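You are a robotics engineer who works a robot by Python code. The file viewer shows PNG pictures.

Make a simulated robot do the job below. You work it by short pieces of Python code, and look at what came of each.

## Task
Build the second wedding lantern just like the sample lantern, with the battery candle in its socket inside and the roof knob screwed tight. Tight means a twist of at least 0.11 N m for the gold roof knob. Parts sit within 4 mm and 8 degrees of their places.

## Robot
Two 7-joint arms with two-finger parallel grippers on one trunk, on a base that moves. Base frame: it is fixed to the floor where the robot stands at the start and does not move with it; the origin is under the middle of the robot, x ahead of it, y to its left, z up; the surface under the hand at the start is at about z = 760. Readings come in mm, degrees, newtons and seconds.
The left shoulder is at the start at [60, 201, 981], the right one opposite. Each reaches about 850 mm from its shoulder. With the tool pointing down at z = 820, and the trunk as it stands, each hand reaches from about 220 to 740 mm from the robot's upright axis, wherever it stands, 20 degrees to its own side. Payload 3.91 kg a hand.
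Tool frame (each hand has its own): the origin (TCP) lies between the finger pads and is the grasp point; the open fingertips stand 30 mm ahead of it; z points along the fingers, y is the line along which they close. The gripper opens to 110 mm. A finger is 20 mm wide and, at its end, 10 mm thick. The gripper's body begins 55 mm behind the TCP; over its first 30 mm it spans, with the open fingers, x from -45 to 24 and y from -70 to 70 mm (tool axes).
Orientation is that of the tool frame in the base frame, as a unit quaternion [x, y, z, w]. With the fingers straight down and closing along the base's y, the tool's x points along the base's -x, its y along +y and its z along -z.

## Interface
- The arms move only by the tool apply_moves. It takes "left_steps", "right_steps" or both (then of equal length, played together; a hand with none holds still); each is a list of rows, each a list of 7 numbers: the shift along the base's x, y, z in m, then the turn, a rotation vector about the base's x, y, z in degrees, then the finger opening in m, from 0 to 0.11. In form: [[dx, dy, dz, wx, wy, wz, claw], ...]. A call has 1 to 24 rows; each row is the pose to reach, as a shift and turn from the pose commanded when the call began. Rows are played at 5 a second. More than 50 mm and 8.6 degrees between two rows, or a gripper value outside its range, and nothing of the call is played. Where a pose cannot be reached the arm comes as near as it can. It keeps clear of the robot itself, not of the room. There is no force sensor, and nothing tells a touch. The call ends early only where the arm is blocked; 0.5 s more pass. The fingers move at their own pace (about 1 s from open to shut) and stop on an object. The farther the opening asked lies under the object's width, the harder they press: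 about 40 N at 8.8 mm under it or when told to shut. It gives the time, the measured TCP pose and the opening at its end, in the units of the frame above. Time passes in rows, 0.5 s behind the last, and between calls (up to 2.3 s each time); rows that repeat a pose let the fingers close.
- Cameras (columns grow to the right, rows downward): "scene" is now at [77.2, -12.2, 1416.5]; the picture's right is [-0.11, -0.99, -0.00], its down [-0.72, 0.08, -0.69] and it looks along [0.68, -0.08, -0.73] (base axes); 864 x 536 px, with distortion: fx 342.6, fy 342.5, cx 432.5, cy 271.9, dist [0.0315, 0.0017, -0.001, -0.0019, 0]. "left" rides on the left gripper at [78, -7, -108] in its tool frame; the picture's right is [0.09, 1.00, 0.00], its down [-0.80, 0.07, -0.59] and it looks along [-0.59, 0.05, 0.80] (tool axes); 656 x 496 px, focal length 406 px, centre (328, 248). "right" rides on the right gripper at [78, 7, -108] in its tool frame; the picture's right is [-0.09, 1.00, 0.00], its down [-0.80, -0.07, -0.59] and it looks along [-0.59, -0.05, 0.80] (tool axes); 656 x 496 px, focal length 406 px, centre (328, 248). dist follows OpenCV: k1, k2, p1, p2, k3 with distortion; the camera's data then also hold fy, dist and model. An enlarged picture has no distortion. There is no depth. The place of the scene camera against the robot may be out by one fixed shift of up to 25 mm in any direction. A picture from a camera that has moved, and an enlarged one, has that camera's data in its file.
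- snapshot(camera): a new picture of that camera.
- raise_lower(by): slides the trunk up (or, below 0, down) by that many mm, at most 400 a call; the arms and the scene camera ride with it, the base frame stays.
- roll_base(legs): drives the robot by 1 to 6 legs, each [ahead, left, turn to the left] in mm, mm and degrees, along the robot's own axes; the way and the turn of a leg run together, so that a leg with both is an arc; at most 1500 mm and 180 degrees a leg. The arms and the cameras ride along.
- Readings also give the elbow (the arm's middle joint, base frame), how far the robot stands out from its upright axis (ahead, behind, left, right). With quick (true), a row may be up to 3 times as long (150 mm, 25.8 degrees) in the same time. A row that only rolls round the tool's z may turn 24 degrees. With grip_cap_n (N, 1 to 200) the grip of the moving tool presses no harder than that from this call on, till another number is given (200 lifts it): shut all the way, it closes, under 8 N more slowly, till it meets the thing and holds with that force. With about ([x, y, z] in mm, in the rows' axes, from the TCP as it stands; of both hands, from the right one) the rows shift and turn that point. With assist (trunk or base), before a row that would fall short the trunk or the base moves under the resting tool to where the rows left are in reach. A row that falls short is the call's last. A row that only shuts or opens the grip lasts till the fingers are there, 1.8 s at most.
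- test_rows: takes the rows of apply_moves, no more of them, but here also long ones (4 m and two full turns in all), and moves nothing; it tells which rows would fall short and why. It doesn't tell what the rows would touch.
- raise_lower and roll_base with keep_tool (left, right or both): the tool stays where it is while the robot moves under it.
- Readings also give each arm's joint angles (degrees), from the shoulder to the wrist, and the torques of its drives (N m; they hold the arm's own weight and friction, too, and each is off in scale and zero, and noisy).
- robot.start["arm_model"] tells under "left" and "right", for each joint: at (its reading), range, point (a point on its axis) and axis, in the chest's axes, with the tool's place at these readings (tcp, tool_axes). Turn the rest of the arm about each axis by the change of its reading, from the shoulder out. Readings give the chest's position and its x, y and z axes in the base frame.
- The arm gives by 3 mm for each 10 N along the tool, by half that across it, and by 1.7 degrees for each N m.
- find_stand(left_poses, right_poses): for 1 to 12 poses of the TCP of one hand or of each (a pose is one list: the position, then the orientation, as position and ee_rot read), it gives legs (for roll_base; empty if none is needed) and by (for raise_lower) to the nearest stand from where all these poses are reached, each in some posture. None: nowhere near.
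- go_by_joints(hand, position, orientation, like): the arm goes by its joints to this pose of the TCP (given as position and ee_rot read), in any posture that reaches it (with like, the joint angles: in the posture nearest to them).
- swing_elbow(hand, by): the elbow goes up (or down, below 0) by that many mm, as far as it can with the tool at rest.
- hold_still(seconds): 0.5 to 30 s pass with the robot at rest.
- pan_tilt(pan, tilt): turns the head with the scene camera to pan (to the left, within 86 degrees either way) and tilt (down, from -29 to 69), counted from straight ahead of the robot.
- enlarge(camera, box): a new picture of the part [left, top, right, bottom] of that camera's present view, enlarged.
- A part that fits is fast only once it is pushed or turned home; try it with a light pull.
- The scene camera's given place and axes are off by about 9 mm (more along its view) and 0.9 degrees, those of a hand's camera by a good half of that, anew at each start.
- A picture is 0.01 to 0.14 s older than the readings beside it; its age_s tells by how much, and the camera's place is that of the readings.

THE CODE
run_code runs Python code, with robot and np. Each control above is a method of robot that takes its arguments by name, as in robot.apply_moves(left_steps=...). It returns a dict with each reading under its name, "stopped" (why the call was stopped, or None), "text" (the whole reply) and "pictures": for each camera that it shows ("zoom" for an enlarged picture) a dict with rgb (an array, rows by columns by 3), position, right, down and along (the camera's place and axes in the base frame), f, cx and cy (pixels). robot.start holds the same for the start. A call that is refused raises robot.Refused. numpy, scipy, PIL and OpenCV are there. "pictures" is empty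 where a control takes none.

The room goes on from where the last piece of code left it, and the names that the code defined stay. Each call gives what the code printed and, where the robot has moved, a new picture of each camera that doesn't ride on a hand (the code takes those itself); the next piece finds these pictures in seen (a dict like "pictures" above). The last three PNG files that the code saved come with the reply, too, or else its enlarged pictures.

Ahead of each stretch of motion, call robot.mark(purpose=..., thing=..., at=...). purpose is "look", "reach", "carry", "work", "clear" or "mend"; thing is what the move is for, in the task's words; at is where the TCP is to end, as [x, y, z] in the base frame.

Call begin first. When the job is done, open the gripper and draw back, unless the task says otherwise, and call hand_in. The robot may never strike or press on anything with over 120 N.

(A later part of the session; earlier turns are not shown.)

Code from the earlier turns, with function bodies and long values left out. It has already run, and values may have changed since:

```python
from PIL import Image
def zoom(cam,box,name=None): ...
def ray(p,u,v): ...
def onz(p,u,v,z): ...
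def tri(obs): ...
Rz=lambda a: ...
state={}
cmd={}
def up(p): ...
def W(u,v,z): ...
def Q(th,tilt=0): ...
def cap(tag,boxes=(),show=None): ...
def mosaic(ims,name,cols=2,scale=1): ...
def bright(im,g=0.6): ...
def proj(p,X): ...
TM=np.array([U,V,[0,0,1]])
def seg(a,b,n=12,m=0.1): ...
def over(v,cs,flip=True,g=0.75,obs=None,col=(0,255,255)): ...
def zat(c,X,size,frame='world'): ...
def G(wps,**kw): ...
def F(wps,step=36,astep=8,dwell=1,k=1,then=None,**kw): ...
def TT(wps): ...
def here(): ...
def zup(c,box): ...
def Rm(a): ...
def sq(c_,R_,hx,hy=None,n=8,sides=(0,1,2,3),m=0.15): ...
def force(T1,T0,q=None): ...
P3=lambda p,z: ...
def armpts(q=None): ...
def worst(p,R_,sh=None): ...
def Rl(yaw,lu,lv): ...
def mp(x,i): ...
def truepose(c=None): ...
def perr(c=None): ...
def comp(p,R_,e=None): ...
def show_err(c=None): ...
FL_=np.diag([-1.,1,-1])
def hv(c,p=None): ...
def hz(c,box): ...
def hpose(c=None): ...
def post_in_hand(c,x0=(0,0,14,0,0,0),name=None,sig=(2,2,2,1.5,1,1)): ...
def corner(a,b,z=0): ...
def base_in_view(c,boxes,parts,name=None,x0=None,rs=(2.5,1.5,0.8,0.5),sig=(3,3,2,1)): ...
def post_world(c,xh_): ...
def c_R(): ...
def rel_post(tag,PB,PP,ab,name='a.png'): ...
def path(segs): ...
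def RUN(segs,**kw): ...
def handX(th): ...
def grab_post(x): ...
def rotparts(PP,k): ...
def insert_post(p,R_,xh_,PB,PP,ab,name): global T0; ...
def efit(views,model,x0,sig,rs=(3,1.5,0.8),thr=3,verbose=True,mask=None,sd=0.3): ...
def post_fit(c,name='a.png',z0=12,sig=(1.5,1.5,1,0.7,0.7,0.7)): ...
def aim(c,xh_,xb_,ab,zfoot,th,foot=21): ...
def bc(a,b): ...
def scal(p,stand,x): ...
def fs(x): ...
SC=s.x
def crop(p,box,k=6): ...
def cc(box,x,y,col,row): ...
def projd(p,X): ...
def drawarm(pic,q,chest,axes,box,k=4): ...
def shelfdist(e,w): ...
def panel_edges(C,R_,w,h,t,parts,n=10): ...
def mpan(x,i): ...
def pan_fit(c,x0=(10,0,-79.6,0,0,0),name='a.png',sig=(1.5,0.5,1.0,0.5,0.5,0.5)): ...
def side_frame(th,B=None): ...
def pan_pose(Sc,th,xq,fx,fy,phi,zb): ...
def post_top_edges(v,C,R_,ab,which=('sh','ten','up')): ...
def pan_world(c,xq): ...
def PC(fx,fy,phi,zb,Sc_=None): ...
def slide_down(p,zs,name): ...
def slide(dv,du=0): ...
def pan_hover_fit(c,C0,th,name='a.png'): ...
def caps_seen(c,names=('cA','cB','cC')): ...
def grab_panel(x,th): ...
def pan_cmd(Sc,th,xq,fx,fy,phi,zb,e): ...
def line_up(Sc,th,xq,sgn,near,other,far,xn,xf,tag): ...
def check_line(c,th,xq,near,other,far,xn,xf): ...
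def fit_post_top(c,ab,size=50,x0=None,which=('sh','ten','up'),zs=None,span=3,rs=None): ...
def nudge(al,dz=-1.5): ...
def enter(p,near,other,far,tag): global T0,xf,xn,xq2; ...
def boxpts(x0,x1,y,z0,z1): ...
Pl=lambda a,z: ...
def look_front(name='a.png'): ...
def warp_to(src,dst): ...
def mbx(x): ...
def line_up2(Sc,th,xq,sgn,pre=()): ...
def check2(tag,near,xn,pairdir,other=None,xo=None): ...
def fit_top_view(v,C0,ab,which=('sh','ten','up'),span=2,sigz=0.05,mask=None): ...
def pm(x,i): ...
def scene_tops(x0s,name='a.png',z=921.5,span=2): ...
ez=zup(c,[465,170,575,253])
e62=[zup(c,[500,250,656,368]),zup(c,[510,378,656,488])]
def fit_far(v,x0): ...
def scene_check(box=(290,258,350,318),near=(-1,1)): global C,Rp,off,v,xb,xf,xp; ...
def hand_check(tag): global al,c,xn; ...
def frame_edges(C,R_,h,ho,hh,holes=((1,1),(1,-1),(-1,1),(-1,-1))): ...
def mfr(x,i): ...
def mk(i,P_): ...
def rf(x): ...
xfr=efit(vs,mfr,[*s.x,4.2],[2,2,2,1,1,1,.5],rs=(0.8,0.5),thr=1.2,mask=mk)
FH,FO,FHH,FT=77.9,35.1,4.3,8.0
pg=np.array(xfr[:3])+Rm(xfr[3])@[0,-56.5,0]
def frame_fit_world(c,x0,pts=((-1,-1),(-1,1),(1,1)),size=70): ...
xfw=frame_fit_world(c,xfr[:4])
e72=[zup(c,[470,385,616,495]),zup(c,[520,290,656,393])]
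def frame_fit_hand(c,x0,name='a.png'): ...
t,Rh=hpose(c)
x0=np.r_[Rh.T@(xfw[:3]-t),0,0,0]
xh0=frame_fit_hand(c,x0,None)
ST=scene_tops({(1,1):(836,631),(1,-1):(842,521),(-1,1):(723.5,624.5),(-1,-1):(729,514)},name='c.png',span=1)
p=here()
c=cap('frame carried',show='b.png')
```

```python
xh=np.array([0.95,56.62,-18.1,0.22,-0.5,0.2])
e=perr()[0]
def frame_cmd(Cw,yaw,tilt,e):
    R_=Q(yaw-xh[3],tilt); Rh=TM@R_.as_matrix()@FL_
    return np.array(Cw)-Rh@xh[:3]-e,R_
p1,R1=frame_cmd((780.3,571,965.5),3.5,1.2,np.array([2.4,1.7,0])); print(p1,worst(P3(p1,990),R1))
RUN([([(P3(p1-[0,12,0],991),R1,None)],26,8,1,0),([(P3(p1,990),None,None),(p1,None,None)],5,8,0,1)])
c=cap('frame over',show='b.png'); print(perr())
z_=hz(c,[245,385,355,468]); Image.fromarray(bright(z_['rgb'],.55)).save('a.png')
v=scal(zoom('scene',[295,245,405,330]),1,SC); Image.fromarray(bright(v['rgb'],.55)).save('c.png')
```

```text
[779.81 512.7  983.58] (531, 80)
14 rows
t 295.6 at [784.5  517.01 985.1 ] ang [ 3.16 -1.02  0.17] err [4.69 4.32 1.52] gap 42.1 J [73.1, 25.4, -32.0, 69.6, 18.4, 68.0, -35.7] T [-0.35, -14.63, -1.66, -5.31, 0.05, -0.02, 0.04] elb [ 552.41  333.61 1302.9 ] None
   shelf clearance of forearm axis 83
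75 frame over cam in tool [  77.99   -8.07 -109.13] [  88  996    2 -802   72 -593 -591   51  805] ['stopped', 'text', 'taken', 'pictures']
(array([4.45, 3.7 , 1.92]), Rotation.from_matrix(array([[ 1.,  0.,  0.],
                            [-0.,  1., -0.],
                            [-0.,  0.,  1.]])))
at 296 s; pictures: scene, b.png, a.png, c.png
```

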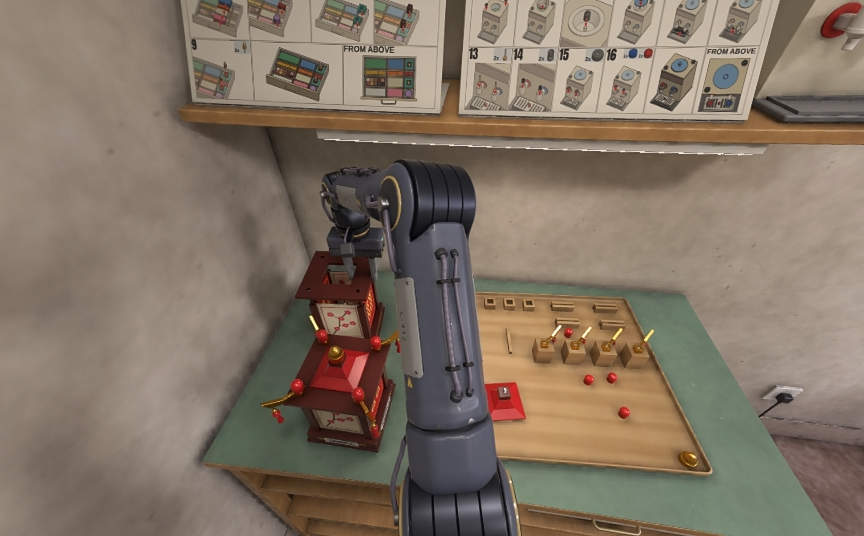

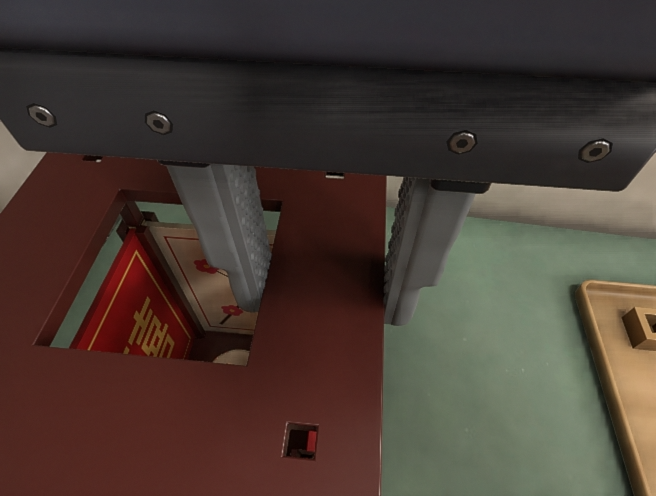

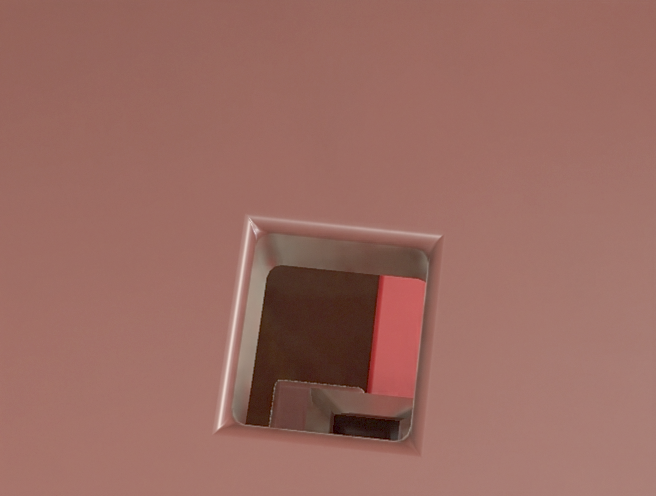

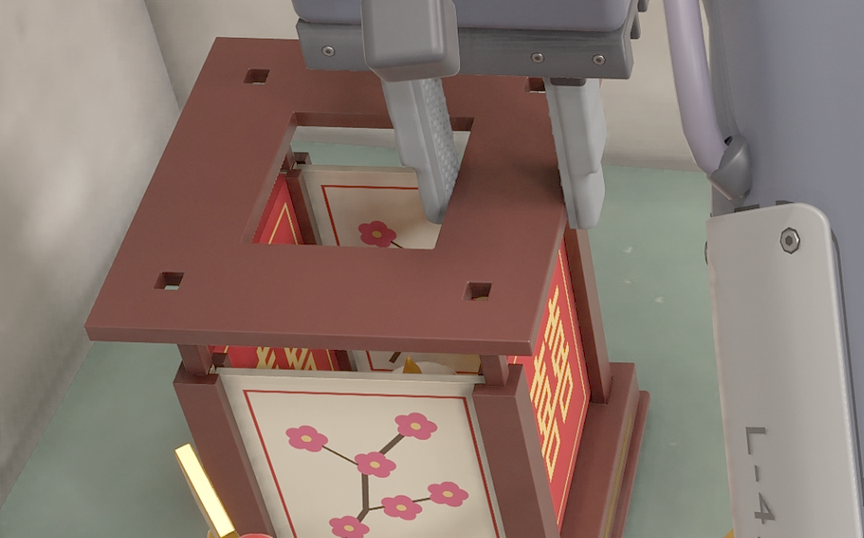

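```python
t,Rh=hpose(c)
def holes_world(c):
    t,Rh=hpose(c); Rf=Rh@Rl(*xh[3:6]); C=t+Rh@xh[:3]
    return {ab:C+Rf@[55*ab[0],55*ab[1],-FT] for ab in((1,1),(1,-1),(-1,1),(-1,-1))},Rf
H,Rf=holes_world(c); print(H)
def wv(z): # hand-axes zoom as a world view
    o=dict(z); t,Rh=hpose(); o['position']=t+Rh@z['position']
    for k in('right','down','along'): o[k]=Rh@z[k]
    return o
zw=wv(z_)
for zt in(950,952,954): print(zt,onz(zw,334,414,zt),onz(zw,399,419,zt),onz(zw,311,390,zt-5))
print('hole top corners',[onz(zw,*q,H[(-1,-1)][2]+FT) for q in((249,217),(443,236),(421,455),(215,433))])
z5=hz(c,[95,180,205,263]); Image.fromarray(bright(z5['rgb'],.5)).save('a.png')
```

```text
{(1, 1): array([834.24, 631.17, 960.8 ]), (1, -1): array([840.71, 521.36, 961.  ]), (-1, 1): array([724.47, 624.7 , 958.04]), (-1, -1): array([730.93, 514.89, 958.24])}
950 [730.17 515.33 950.  ] [730.47 511.92 950.  ] [732.01 517.25 945.  ]
952 [729.83 515.15 952.  ] [730.12 511.79 952.  ] [731.65 517.05 947.  ]
954 [729.48 514.97 954.  ] [729.77 511.65 954.  ] [731.29 516.85 949.  ]
hole top corners [array([735.24, 519.64, 966.24]), array([735.84, 510.19, 966.24]), array([726.31, 509.58, 966.24]), array([725.73, 519.14, 966.24])]
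at 296 s; pictures: a.png
```

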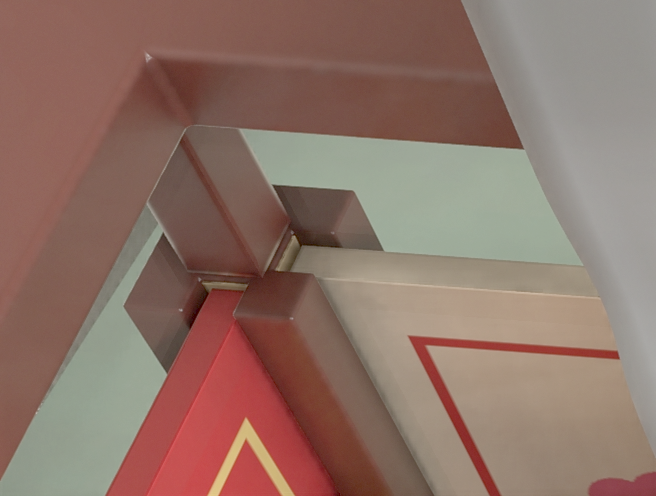

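```python
def bl_check(c,x0=(835,630,921.3)):
    v_=wv(hz(c,[95,180,205,263])); x,m_=fit_top_view(v_,x0,(1,1),which=('sh',),span=1.5,sigz=0.3)
    return x,over(v_,m_,False,.5)
xbl,i1=bl_check(c)
def frame_scene(x0):
    v=scal(zoom('scene',[290,255,390,320]),1,SC)
    xl,ml=fit_top_view(v,ST[(-1,1)][:3],(-1,1),which=('sh','up'),span=0.5); xr,mr=fit_top_view(v,ST[(-1,-1)][:3],(-1,-1),which=('sh','up'),span=0.5)
    def m(x,i):
        C=np.array(x[:3]); R_=Rm(x[3])@Rf; P_=lambda a,b,z=0:C+R_@[a,b,z]
        return [seg(P_(-FH,-FH,-FT),P_(-FH,FH,-FT),30,.03),seg(P_(-FH,-FH),P_(-FH,FH),30,.03),seg(P_(-FH,FH),P_(FH,FH),30,.03),seg(P_(-FH,-FH),P_(-20,-FH),12),seg(P_(-FO,-FO),P_(-FO,FO),14),seg(P_(-FO,FO),P_(FO,FO),12)]+sq(P_(-55,55),R_,4.5,n=3,m=.25)+sq(P_(-55,-55),R_,4.5,n=3,m=.25)
    x=efit([v],m,np.r_[x0,0],[3,3,0.05,1],rs=(2,1,0.6),thr=0.8)
    R_=Rm(x[3])@Rf; Hs={ab:x[:3]+R_@[55*ab[0],55*ab[1],-FT] for ab in((1,1),(1,-1),(-1,1),(-1,-1))}
    print('front posts now',xl[:2]-ST[(-1,1)][:2],xr[:2]-ST[(-1,-1)][:2])
    for ab in Hs: print(ab,'hole - tip',Hs[ab][:2]-TIPS[ab])
    return over(v,m(x,0)+ml+mr,False,.55)
Bc=np.array([784.2,572.4]); TIPS={ab:ST[ab][:2]+(ST[ab][:2]-Bc-(Rm(3.1)@[55*ab[0],55*ab[1],0])[:2])*0.23 for ab in ST}
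print(TIPS)
t,Rh=hpose(c); i2=frame_scene(t+Rh@xh[:3]+[1,1,0])
mosaic([i1,i2],'a.png')
```

```text
(1, 1) (np.float64(18.0), array([835.32, 631.14, 921.28,   3.2 ]))
{(1, 1): array([835.82, 631.03]), (1, -1): array([842.62, 520.82]), (-1, 1): array([723.63, 624.61]), (-1, -1): array([729.03, 513.47])}
(-1, 1) (np.float64(31.0), array([724.28, 624.62, 921.5 ,   3.2 ]))
(-1, -1) (np.float64(36.0), array([729.99, 513.84, 921.5 ,   3.24]))
fit [782.78 573.65 967.52  -0.21] n 134 inl 0.75 med 0.17
front posts now [0.15 0.05] [0.36 0.18]
(1, 1) hole - tip [-0.96  0.56]
(1, -1) hole - tip [-1.71  0.94]
(-1, 1) hole - tip [1.43 0.92]
(-1, -1) hole - tip [2.09 2.24]
at 296 s; pictures: a.png
```

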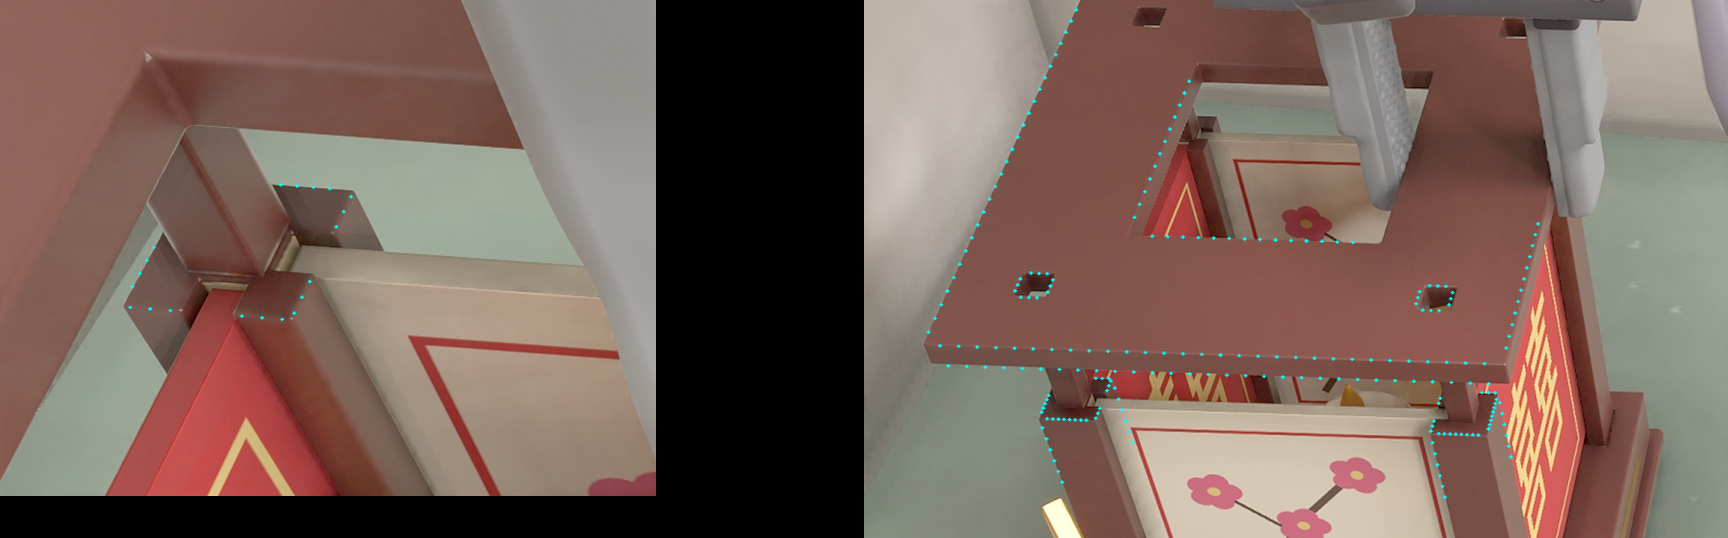

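```python
T0=np.array(state['left_joint torques']); p=here(); Rc=cmd['left'][1]
robot.mark(purpose='work',thing='top frame onto the four tenons',at=list(W(p[0],p[1]-1,948)))
R2=Rz(0.15)*Rc
G([(p+[-1.0,-0.7,-4],R2,None,2),(p+[-1.0,-0.7,-8.2],None,None,2),(p+[0.6,-0.7,-9.6],None,None,1),(p+[0.6,-0.7,-13.5],None,None,2),(p+[0.8,-0.7,-18],Q(3.45,0),None,2.3)])
print(force(state['left_joint torques'],T0),state['left_joint torques']-T0)
c=cap('frame entered',show='b.png'); print(perr()[0])
xh2=frame_fit_hand(c,xh)
v=scal(zoom('scene',[295,250,405,325]),1,SC); Image.fromarray(bright(v['rgb'],.55)).save('c.png')
```

```text
t 299.2 at [784.52 514.54 965.7 ] ang [ 3.16  0.19 -0.26] err [3.91 2.55 0.12] gap 42.1 J [73.7, 27.7, -31.6, 69.4, 19.0, 67.3, -35.9] T [-1.22, -15.32, -1.97, -4.91, -0.11, -0.02, 0.06] elb [ 560.92  334.96 1294.6 ] None
   shelf clearance of forearm axis 95
[-1.36 -1.46  1.63] [-0.87 -0.69 -0.31  0.4  -0.16  0.    0.02]
76 frame entered cam in tool [  78.16   -6.06 -108.22] [  87  996   -2 -800   69 -595 -593   53  803] ['stopped', 'text', 'taken', 'pictures']
[3.58 3.03 0.12]
fit [  1.11  56.59 -18.45   0.21  -0.33   0.07] n 96 inl 1.00 med 0.07
at 299 s; pictures: scene, b.png, a.png, c.png
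```

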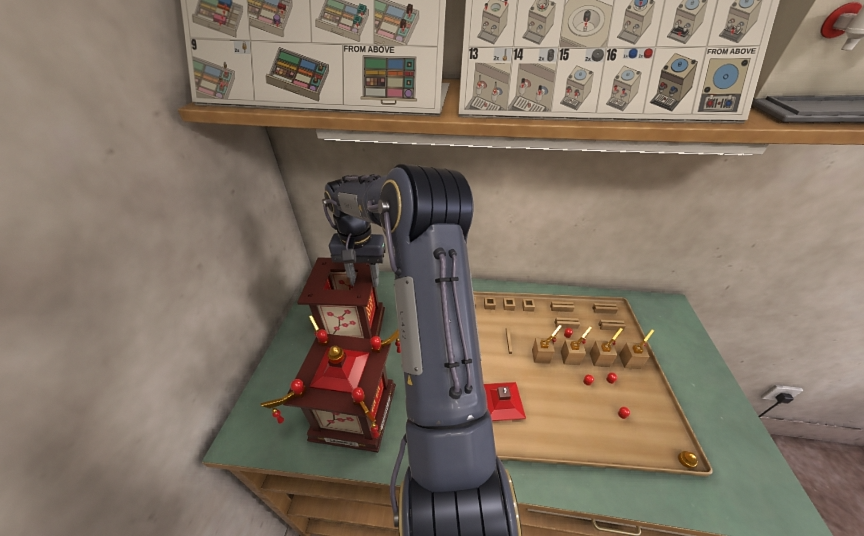

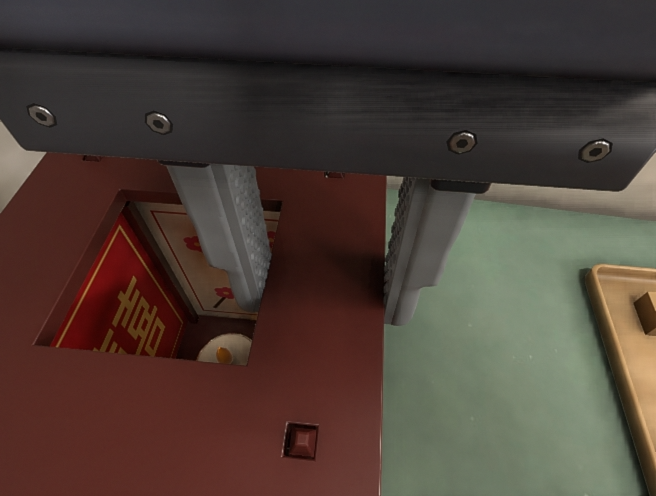

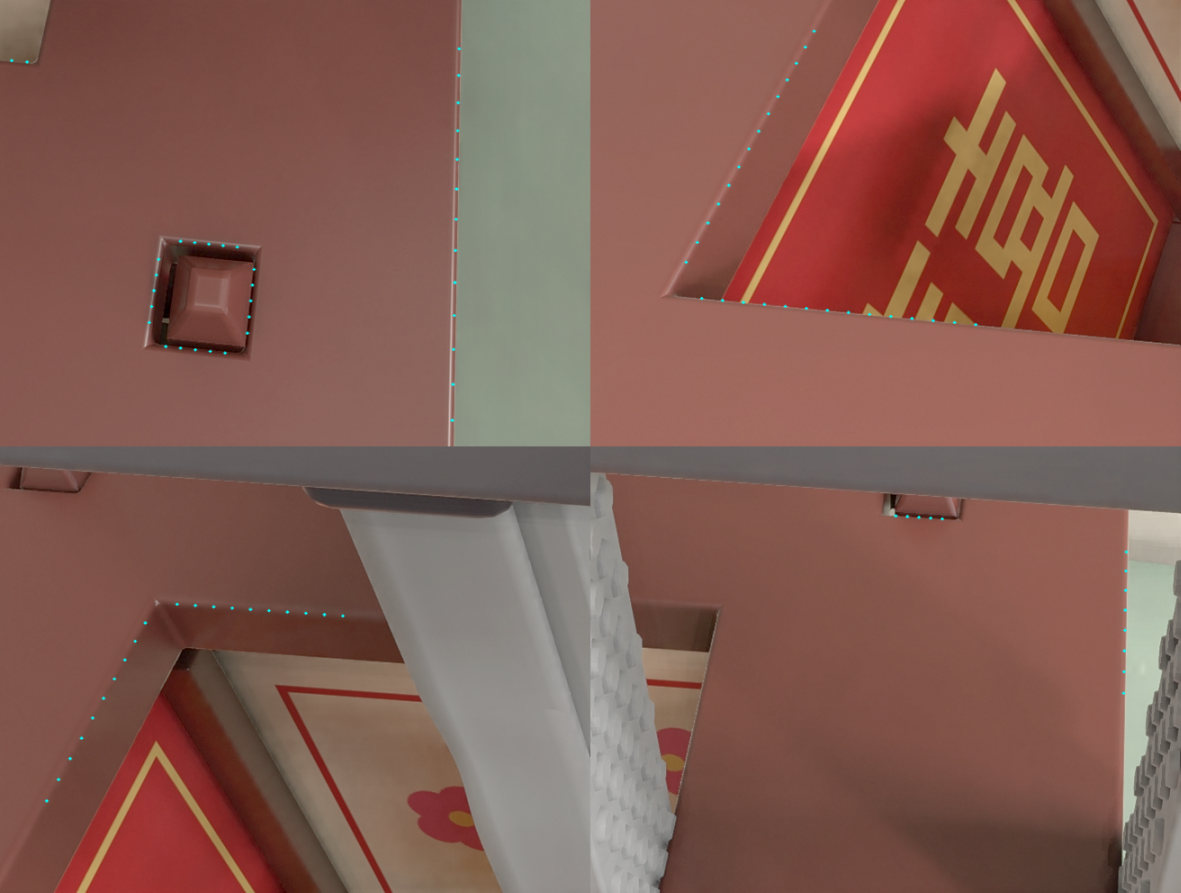

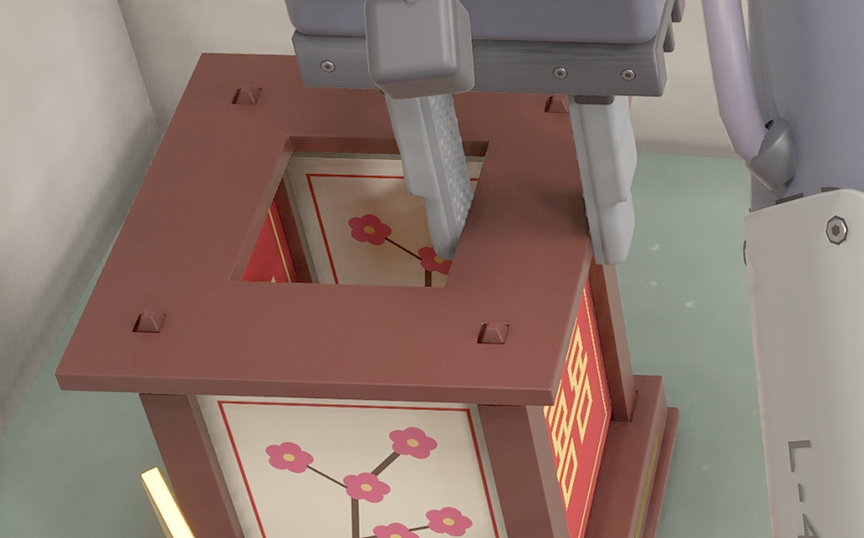

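```python
p=here()+[0,-0.4,0]
G([(P3(p,952),None,None,4.6),(P3(p,944.5),None,None,2.5),(None,None,None)])
print(force(state['left_joint torques'],T0),state['left_joint torques']-T0)
c=cap('frame seated',show='b.png'); print(truepose(c)[0])
xh2=frame_fit_hand(c,xh,None)
v=scal(zoom('scene',[295,255,405,330]),1,SC); Image.fromarray(bright(v['rgb'],.55)).save('c.png')
```

```text
t 300.7 at [783.31 514.06 949.1 ] ang [ 3.16  0.34 -0.06] err [2.7  2.46 4.6 ] gap 42.1 J [73.8, 29.3, -31.2, 70.1, 19.5, 65.3, -35.9] T [-1.09, -12.58, -1.27, -3.21, 0.12, -0.05, 0.07] elb [ 566.36  338.86 1288.4 ] None
   shelf clearance of forearm axis 106
[-1.64 -1.65 -3.92] [-0.74  2.05  0.39  2.1   0.07 -0.03  0.03]
77 frame seated cam in tool [  76.     -7.27 -107.94] [  89  996   -1 -801   71 -595 -592   53  804] ['stopped', 'text', 'taken', 'pictures']
[784.06 514.   948.93]
fit [  1.03  56.59 -18.36   0.09  -0.26   0.22] n 91 inl 0.99 med 0.03
at 301 s; pictures: scene, b.png, c.png
```

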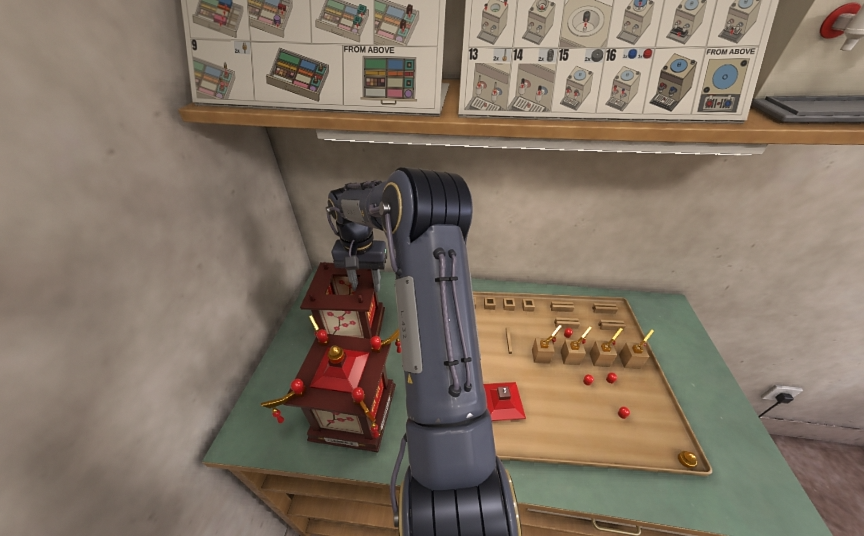

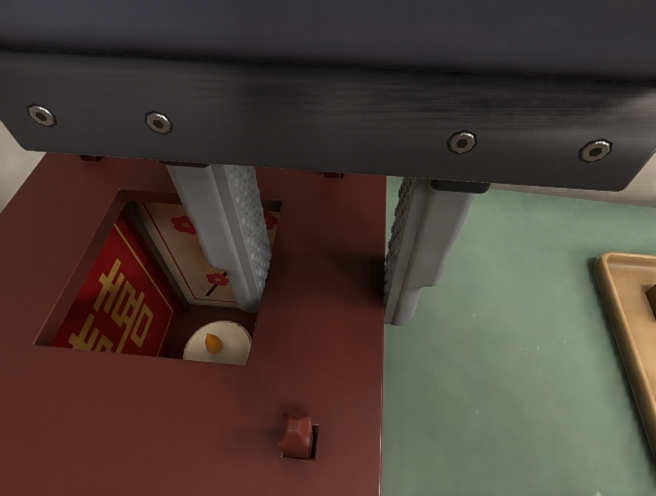

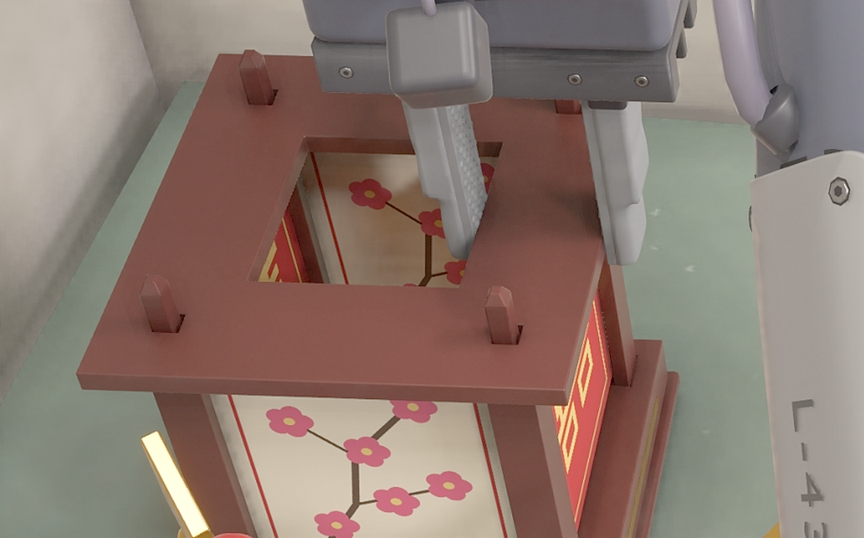

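```python
A=[(194,128),(440,154),(507,427),(240,402)];B=[(356,204),(389,133),(508,179),(477,251)]
for a,b in zip(A,B): print(tri([(e72[0],*a),(ez,*b)]))
for zt in(822,825,828):
    Pq=np.array([onz(e72[0],*a,zt) for a in A]); Hq=np.array([onz(e72[0],*a,zt) for a in((258,190),(403,203),(437,358),(283,343))])
    print(zt,Pq.mean(0),np.linalg.norm(Pq-np.roll(Pq,1,0),axis=1),np.linalg.norm(Hq-np.roll(Hq,1,0),axis=1),np.degrees(np.arctan2(*(Pq[0]+Pq[1]-Pq[2]-Pq[3])[[1,0]])))
    for hgt in(6,8,10): print('  ',hgt,proj(e72[0],Pq[3]-[0,0,hgt]),proj(e72[0],Pq[0]-[0,0,hgt]))
print(seen.keys())
```

```text
(array([744.18,  86.28, 828.53]), [0.5, 0.5])
(array([744.96,  70.69, 827.71]), [0.4, 0.4])
(array([729.77,  69.99, 827.76]), [0.4, 0.4])
(array([728.97,  85.54, 828.59]), [0.3, 0.3])
822 [738.83  75.13 822.  ] [16.23 15.97 15.92 16.03] [9.07 9.28 9.09 9.41] 2.4602643541575153
   6 [[204.27 414.69]] [[162.7 150.2]]
   8 [[193.01 418.69]] [[152.78 157.23]]
   10 [[182.05 422.59]] [[143.12 164.08]]
825 [738.11  76.51 825.  ] [15.85 15.59 15.54 15.66] [8.85 9.07 8.88 9.19] 2.4602643541575078
   6 [[203.46 414.98]] [[161.98 150.71]]
   8 [[191.95 419.07]] [[151.85 157.89]]
   10 [[180.76 423.04]] [[141.98 164.89]]
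828 [737.39  77.88 828.  ] [15.48 15.22 15.17 15.28] [8.64 8.85 8.67 8.97] 2.4602643541575167
   6 [[202.6  415.29]] [[161.22 151.24]]
   8 [[190.84 419.46]] [[150.87 158.58]]
   10 [[179.41 423.52]] [[140.79 165.73]]
dict_keys(['scene'])
at 301 s; pictures: none, as the robot has not moved
```

```python
zs1=scal(zoom('scene',[525,315,665,375]),1,SC); Image.fromarray(bright(zs1['rgb'],.7)).save('a.png')
E=[np.array([737.5,77.5,827])+k*60*np.array([np.sin(np.radians(2.4)),-np.cos(np.radians(2.4)),0]) for k in range(4)]
def inplane(v,q,C,az,side=0):
    d=handX(az);n=handX(az+90); o,r=ray(v,*q); s=((C+side*n-o)@n)/(r@n); X_=o+s*r; return np.round([(X_-C)@d,X_[2]-C[2]],1)
print('ring corner',onz(e62[0],570,395,827),E[3])
for nm,q,sd in(('tip',(297,69),-2.5),('tip L',(280,90),2.5),('tip low L',(263,194),2.5),('knee top L',(415,295),2.5),('knee low L',(350,308),2.5),('root top L',(567,405),2.5),('root low L',(520,437),2.5),('gold bead',(246,257),0),('red bead',(214,290),0),('tassel end',(139,363),0)):
    print(nm,inplane(e62[0],q,E[3],-42.6,sd))
for k in range(4): print(proj(zs1,E[k]))
```

```text
ring corner [ 754.02 -144.31  827.  ] [ 745.04 -102.34  827.  ]
tip [83.  41.4]
tip L [82.5 42.2]
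tip low L [76.3 26.1]
knee top L [57.4 28.3]
knee low L [60.8 19.3]
root top L [39.6 29.1]
root low L [39.5 19.9]
gold bead [72.8 11.6]
red bead [72.7  2.1]
tassel end [ 72.9 -22. ]
[[118.09 255.18]]
[[276.48 262.94]]
[[436.05 270.76]]
[[596.81 278.64]]
at 301 s; pictures: a.png
```

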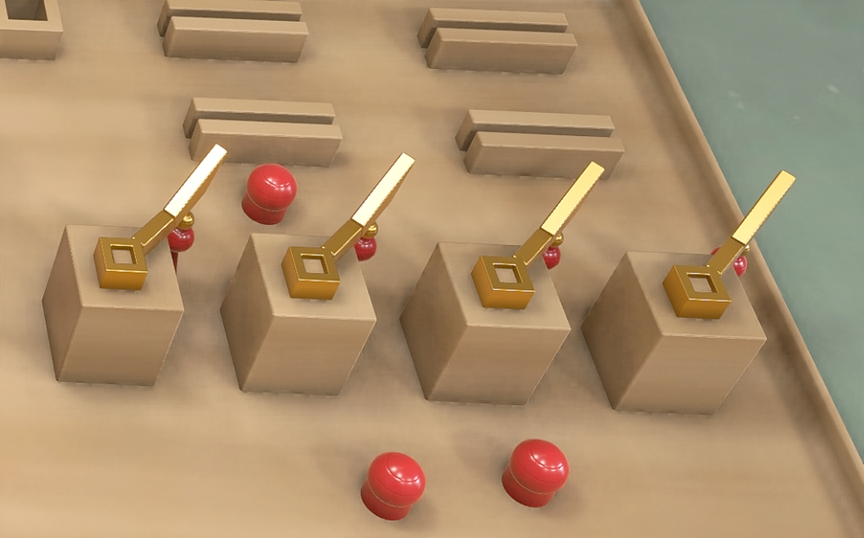

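```python
Es=[onz(zs1,*q,827) for q in((122,250.5),(313,263),(505,273),(701,283))]; print(Es)
E=[e_-Es[0]+[737.5,77.5,827] for e_ in Es]; print(E)
Ec=onz(e62[0],570,395,827)-7.7*np.sqrt(2)*handX(-42.6); print(Ec)
for nm,q,sd in(('tip',(297,69),-2.5),('tip L',(280,90),2.5),('tip low L',(263,194),2.5),('knee top L',(415,295),2.5),('knee low L',(350,308),2.5),('root top L',(567,405),2.5),('root low L',(520,437),2.5),('gold bead',(246,257),0),('red bead',(214,290),0),('tassel end',(139,363),0)):
    print(nm,inplane(e62[0],q,Ec,-42.6,sd))
for q in((222,146),(409,155),(598,164),(789,173)): print(onz(zs1,*q,847)-Es[0]+E[0])
```

```text
[array([739.89,  75.71, 827.  ]), array([741.41,   3.63, 827.  ]), array([744.15, -68.3 , 827.  ]), array([ 747.01, -141.07,  827.  ])]
[array([737.5,  77.5, 827. ]), array([739.02,   5.42, 827.  ]), array([741.76, -66.51, 827.  ]), array([ 744.62, -139.28,  827.  ])]
[ 746.01 -136.94  827.  ]
tip [60.6 15.9]
tip L [60.1 16. ]
tip low L [53.  -2.6]
knee top L [31.2  0. ]
knee low L [ 35.1 -10.3]
root top L [10.6  1. ]
root low L [10.4 -9.6]
gold bead [ 48.9 -18.8]
red bead [ 48.8 -29.7]
tassel end [ 49.1 -57.5]
[776.86  38.11 847.  ]
[779.69 -33.59 847.  ]
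[ 782.58 -105.42  847.  ]
[ 785.53 -177.38  847.  ]
at 301 s; pictures: none, as the robot has not moved
```

```python
print([ (j['range']) for j in robot.start['arm_model']['left']['joints']] if 'joints' in robot.start['arm_model']['left'] else robot.start['arm_model']['left'])
print({k:v for k,v in state.items() if 'stand' in k or 'robot' in k})
Image.fromarray(robot.start['pictures']['scene']['rgb']).save('a.png')
for sh in(armpts()[0],armpts()[0]+[0,32,0]):
    print([worst(p_,Q(0),sh) for p_ in((828.5,629.6,988),(835,520,992),(835,450,992),(725,620,990),(738,-138,847),(738,-138,900))])
TT([((790,514,990),None,None),((828.5,629.6,988),Q(3.3),None)])
```

```text
{'at': [-26.71, 20.75, 0.2, 86.84, -18.18, 82.09, 30.96], 'range': [[-129.0, 129.0], [-84.0, 118.0], [-147.0, 147.0], [2.0, 152.0], [-164.0, 164.0], [-115.0, 115.0], [-172.0, 172.0]], 'point': [[58.8, 146.6, -150.9], [58.6, 201.8, 0.2], [90.6, 219.2, 94.9], [165.1, 259.8, 315.7], [250.0, 208.9, 302.3], [430.4, 100.9, 273.8], [430.6, 101.0, 203.8]], 'axis': [[-0.0013, 0.3433, 0.9392], [0.4499, 0.839, -0.306], [-0.3151, -0.1715, -0.9334], [0.4529, 0.8372, -0.3067], [-0.8501, 0.5092, 0.1345], [0.5141, 0.8577, 0.0026], [-0.004, -0.0006, 1.0]], 'slides': [False, False, False, False, False, False, False], 'tcp': [431.2, 101.0, 68.8], 'tool_axes': [[-1.0, -0.0004, -0.004], [-0.0004, 1.0, 0.0006], [0.004, 0.0006, -1.0]]}
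{'robot x, y, heading': [194.5, 183.7, -86.9], 'stands out': [422.0, 287.0, 773.0, 382.0]}
[(633, 95), (586, 68), (560, 62), (548, 115), (588, 210), (590, 174)]
[(616, 89), (573, 65), (551, 61), (529, 115), (611, 219), (612, 179)]
every row is in reach
at 301 s; pictures: scene, a.png
```

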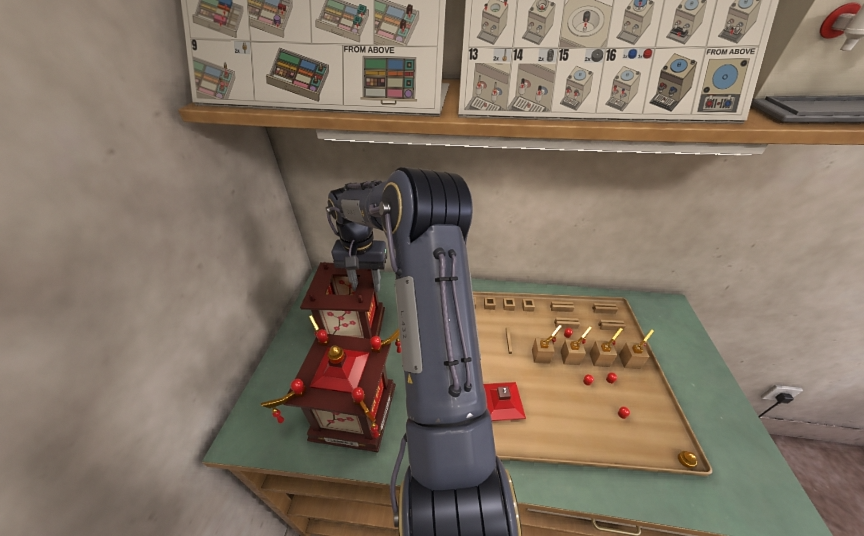

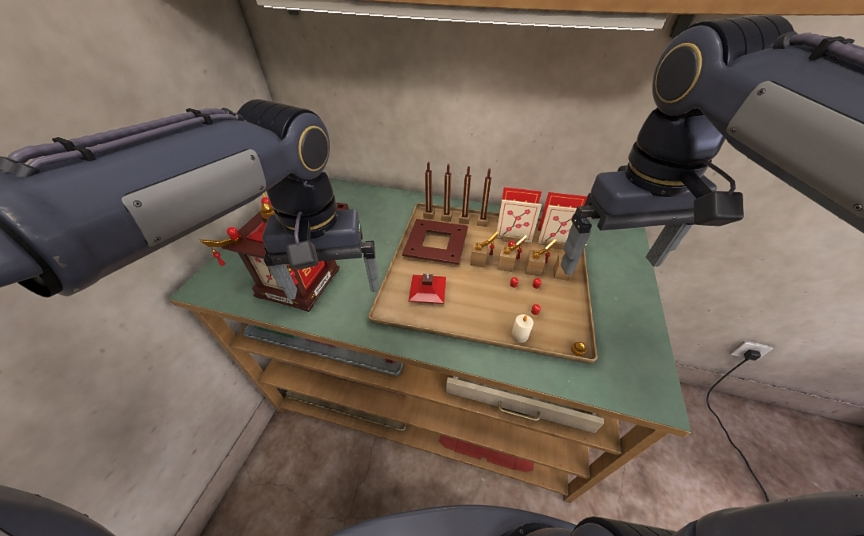

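```python
p=here()
robot.mark(purpose='clear',thing='top frame',at=list(W(p[0],p[1],985)))
G([(P3(p,948),None,None),(None,None,56),(None,None,None),(P3(p,965),None,None,9),(P3(p,988),None,None,20)])
c=cap('frame released',show='b.png'); c78=c
FRM=frame_fit_world(c,[782,570.6,930.6,3.3],pts=((-1,-1),(1,1),(1,-1)))
```

```text
t 302.9 at [783.81 513.61 989.9 ] ang [ 3.16  0.34 -0.06] err [3.2  2.02 1.9 ] gap 56.0 J [73.1, 25.9, -32.0, 67.6, 17.7, 70.7, -34.8] T [-1.51, -14.67, -1.7, -4.53, -0.11, 0.07, 0.14] elb [ 550.24  334.46 1301.9 ] None
   shelf clearance of forearm axis 76
78 frame released cam in tool [  77.03   -5.19 -108.94] [  87  996    1 -801   70 -594 -592   51  805] ['stopped', 'text', 'taken', 'pictures']
(np.float64(101.0), array([782.94, 570.87, 930.78,   3.42]))
at 303 s; pictures: scene, b.png, a.png
```

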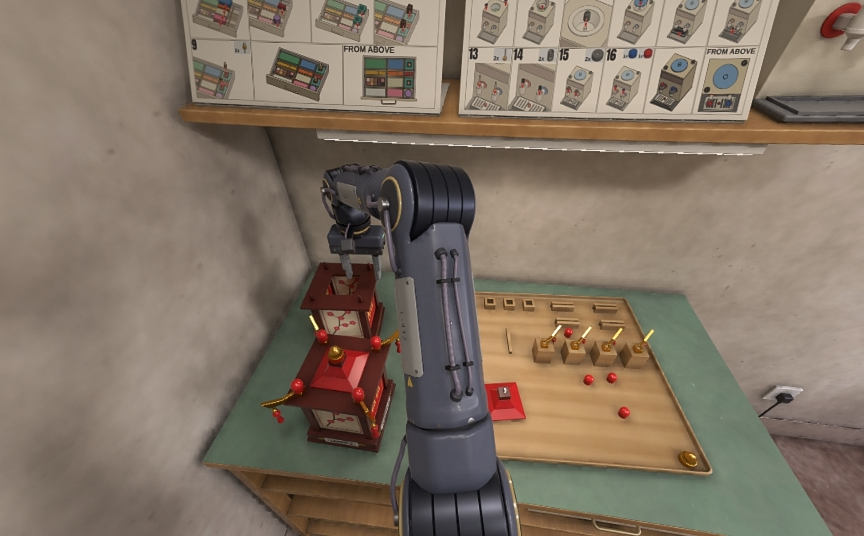

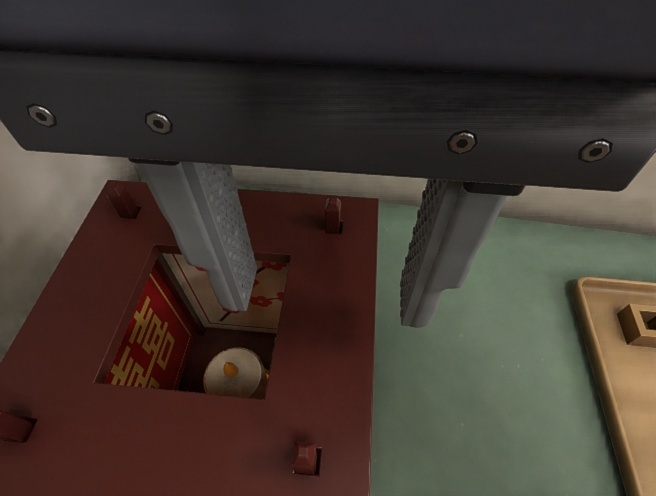

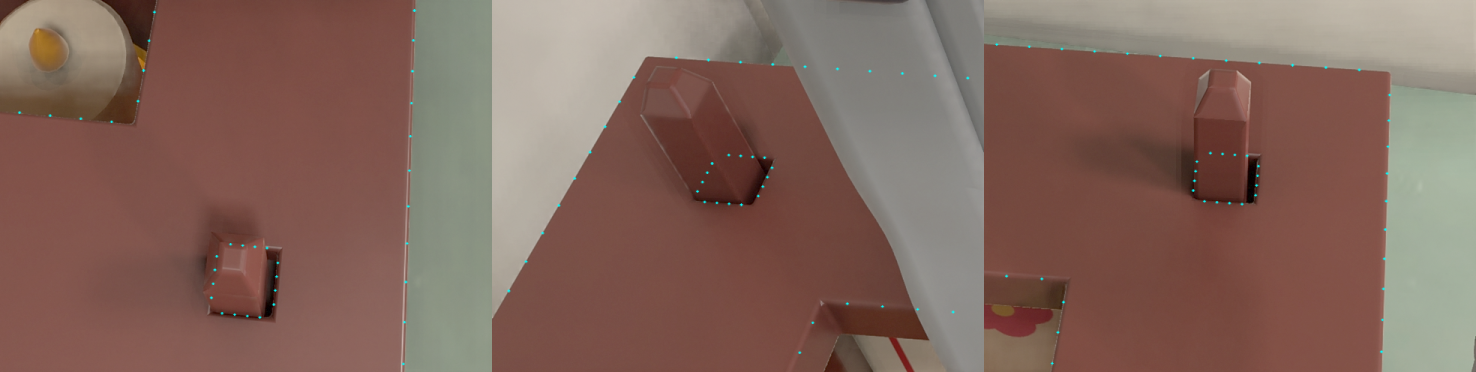

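```python
RG=7.75; RH=4.3; RZ=12.0
def ring_edges(C,R_,hole=True,sides=(0,1,2,3)): return sq(C,R_,RG,n=7,m=.2,sides=sides)+(sq(C,R_,RH+.1,n=5,m=.2) if hole else [])
def ring_fit_world(c,C0,yaw=2.4,name='a.png',span=3):
    v_=up(zat(c,C0,40)); m=lambda x,i: ring_edges(np.array(x[:3]),Rm(x[3]))
    best=None
    for du in(-span,0,span):
        for dv in(-span,0,span):
            x=efit([v_],m,[C0[0]+du,C0[1]+dv,C0[2],yaw],[3,3,0.3,2],rs=(2,1.2,0.6,0.4),thr=1.5,verbose=False); sc=efit.q[0]*efit.q[1]
            if best is None or sc>best[0]: best=(sc,x)
    print('ring',best); mosaic([over(v_,m(best[1],0),False,.8)],name,cols=1); return best[1]
th=-87.5; pe=E[0]-8*handX(th)-[2.5,2.5,0]
robot.mark(purpose='reach',thing='first eave',at=list(W(pe[0],pe[1],847.5)))
F([((780,440,985),Q(-10),44),((745,180,915),Q(-80),30),(P3(pe,878),Q(th),30)],step=38)
c=cap('eave1 hover',show='b.png'); print(perr())
xr=ring_fit_world(c,E[0])
```

```text
t 307.4 at [737.42  86.76 879.  ] ang [-87.74   0.29  -0.21] err [2.77 3.76 1.  ] gap 30.4 J [30.6, 31.9, -11.5, 90.3, -13.1, 46.4, -54.1] T [-5.26, -12.33, 1.29, -4.07, 0.1, 0.13, 0.04] elb [ 551.07  210.4  1303.5 ] None
   shelf clearance of forearm axis 159
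79 eave1 hover cam in tool [  76.37   -5.03 -108.79] [  87  996    0 -802   70 -593 -590   51  806] ['stopped', 'text', 'taken', 'pictures']
(array([3.74, 3.3 , 1.21]), Rotation.from_matrix(array([[ 1.  ,  0.  ,  0.  ],
                            [-0.  ,  1.  , -0.01],
                            [-0.  ,  0.01,  1.  ]])))
ring (np.float64(45.0), array([738.01,  76.01, 827.01,   2.43]))
at 307 s; pictures: scene, b.png, a.png
```

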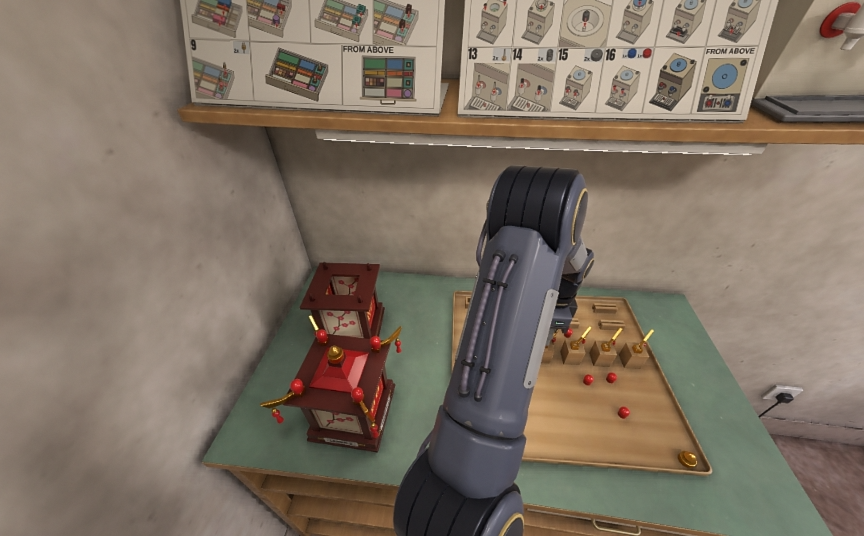

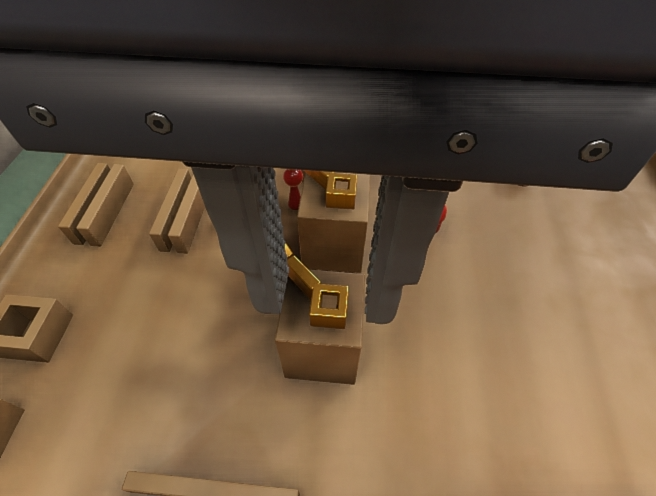

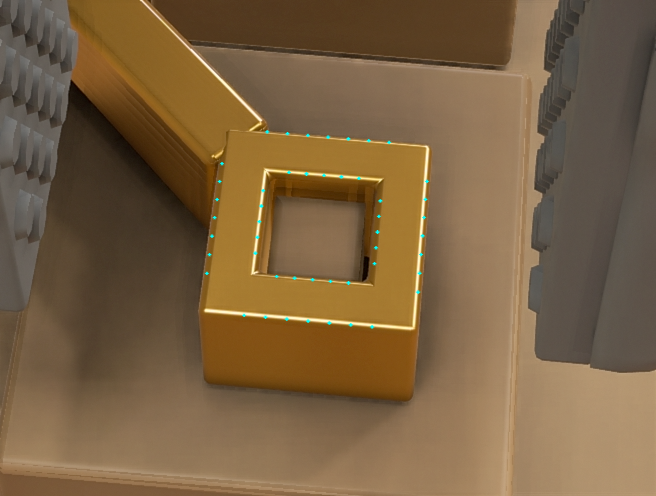

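```python
def ring_fit_hand(c,x0=(8,0,-20.5,0,0,0),name='a.png',held=True):
    v_=hz(c,[268,262,378,345]); 
    def m(x,i):
        C=np.array(x[:3]);R_=Rl(*x[3:6]); P_=lambda a,b,z=0:C+R_@[a,b,z]
        return [seg(P_(-RG,-RG),P_(-RG,RG),9,.15),seg(P_(RG,-3),P_(RG,3),5,.1),seg(P_(-RG,-RG,-RZ),P_(-RG,RG,-RZ),9,.15)]+sq(C,R_,RH+.1,n=5,m=.2)
    best=None
    for dx in(-1.5,0,1.5):
        x=efit([v_],m,np.array(x0)+[dx,0,0,0,0,0],[2,.7,0.7,1,1,.3],rs=(1.2,0.6,0.4),thr=1.5,verbose=False); sc=efit.q[0]*efit.q[1]
        if best is None or sc>best[0]: best=(sc,x)
    print('in hand',best)
    if name: mosaic([over(v_,m(best[1],0),False,.8)],name,cols=1)
    return best[1]
e=perr()[0]; pg=P3(xr[:3]-8*handX(th),847.7)-e
G([(P3(pg,858),None,27,10),(pg,None,25,5),(None,None,None)])
c=cap('eave1 low',show='b.png'); print(truepose(c)[0])
xe=ring_fit_hand(c)
```

```text
t 309.4 at [736.69  83.45 846.  ] ang [-87.58   0.29  -0.21] err [ 2.77  2.74 -0.49] gap 29.0 J [31.3, 35.9, -11.5, 90.4, -13.1, 42.2, -53.5] T [-5.99, -13.54, 0.88, -3.36, -0.01, 0.07, 0.11] elb [ 560.95  198.09 1287.7 ] None
   shelf clearance of forearm axis 170
80 eave1 low cam in tool [  77.17   -5.94 -109.79] [  85  996    0 -803   68 -592 -590   50  806] ['stopped', 'text', 'taken', 'pictures']
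[737.16  83.36 846.71]
in hand (np.float64(31.0), array([  6.76,   0.29, -20.55,   0.05,  -0.11,   0.01]))
at 309 s; pictures: scene, b.png, a.png
```

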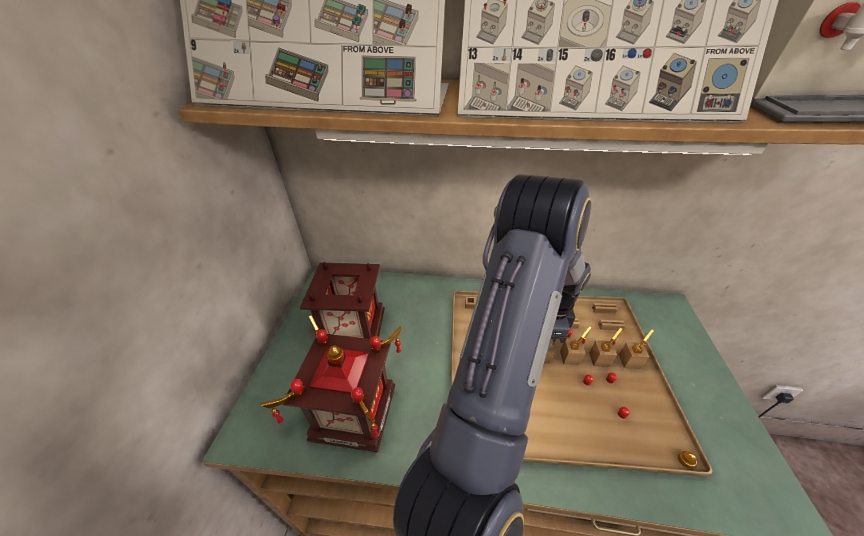

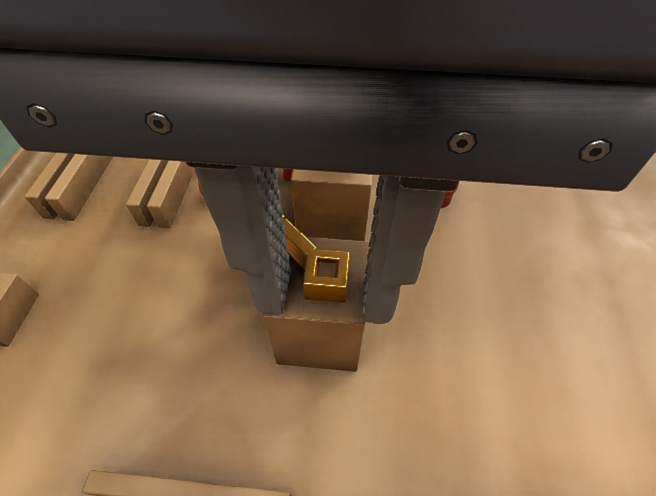

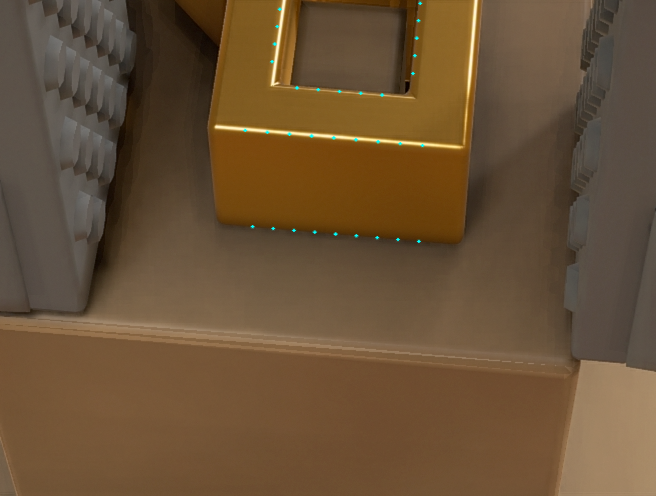

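```python
v_=hz(c,[268,262,378,345]); v2=hz(c,[262,235,382,326])
print(onz(v_,88,311,-30),onz(v_,573,360,-30))
def ony(v,q,y):
    o,r=ray(v,*q); return o+r*(y-o[1])/r[1]
print([ony(v_,q,14.5) for q in((88,311),(105,200),(135,60))])
pts=[(x_,y_,z_) for y_ in(14.5,-14.5) for x_ in(-10,10) for z_ in np.arange(-30,-5,2)]
im=over(v2,[(np.array(pts,float),np.zeros((len(pts),3)))],False,.6); mosaic([im],'a.png',cols=1,scale=1.5)
```

```text
[ -9.37  14.85 -30.  ] [ -9.68 -15.39 -30.  ]
[array([-10.36,  14.5 , -28.02]), array([ -3.26,  14.5 , -26.73]), array([  8.17,  14.5 , -28.12])]
at 309 s; pictures: a.png
```

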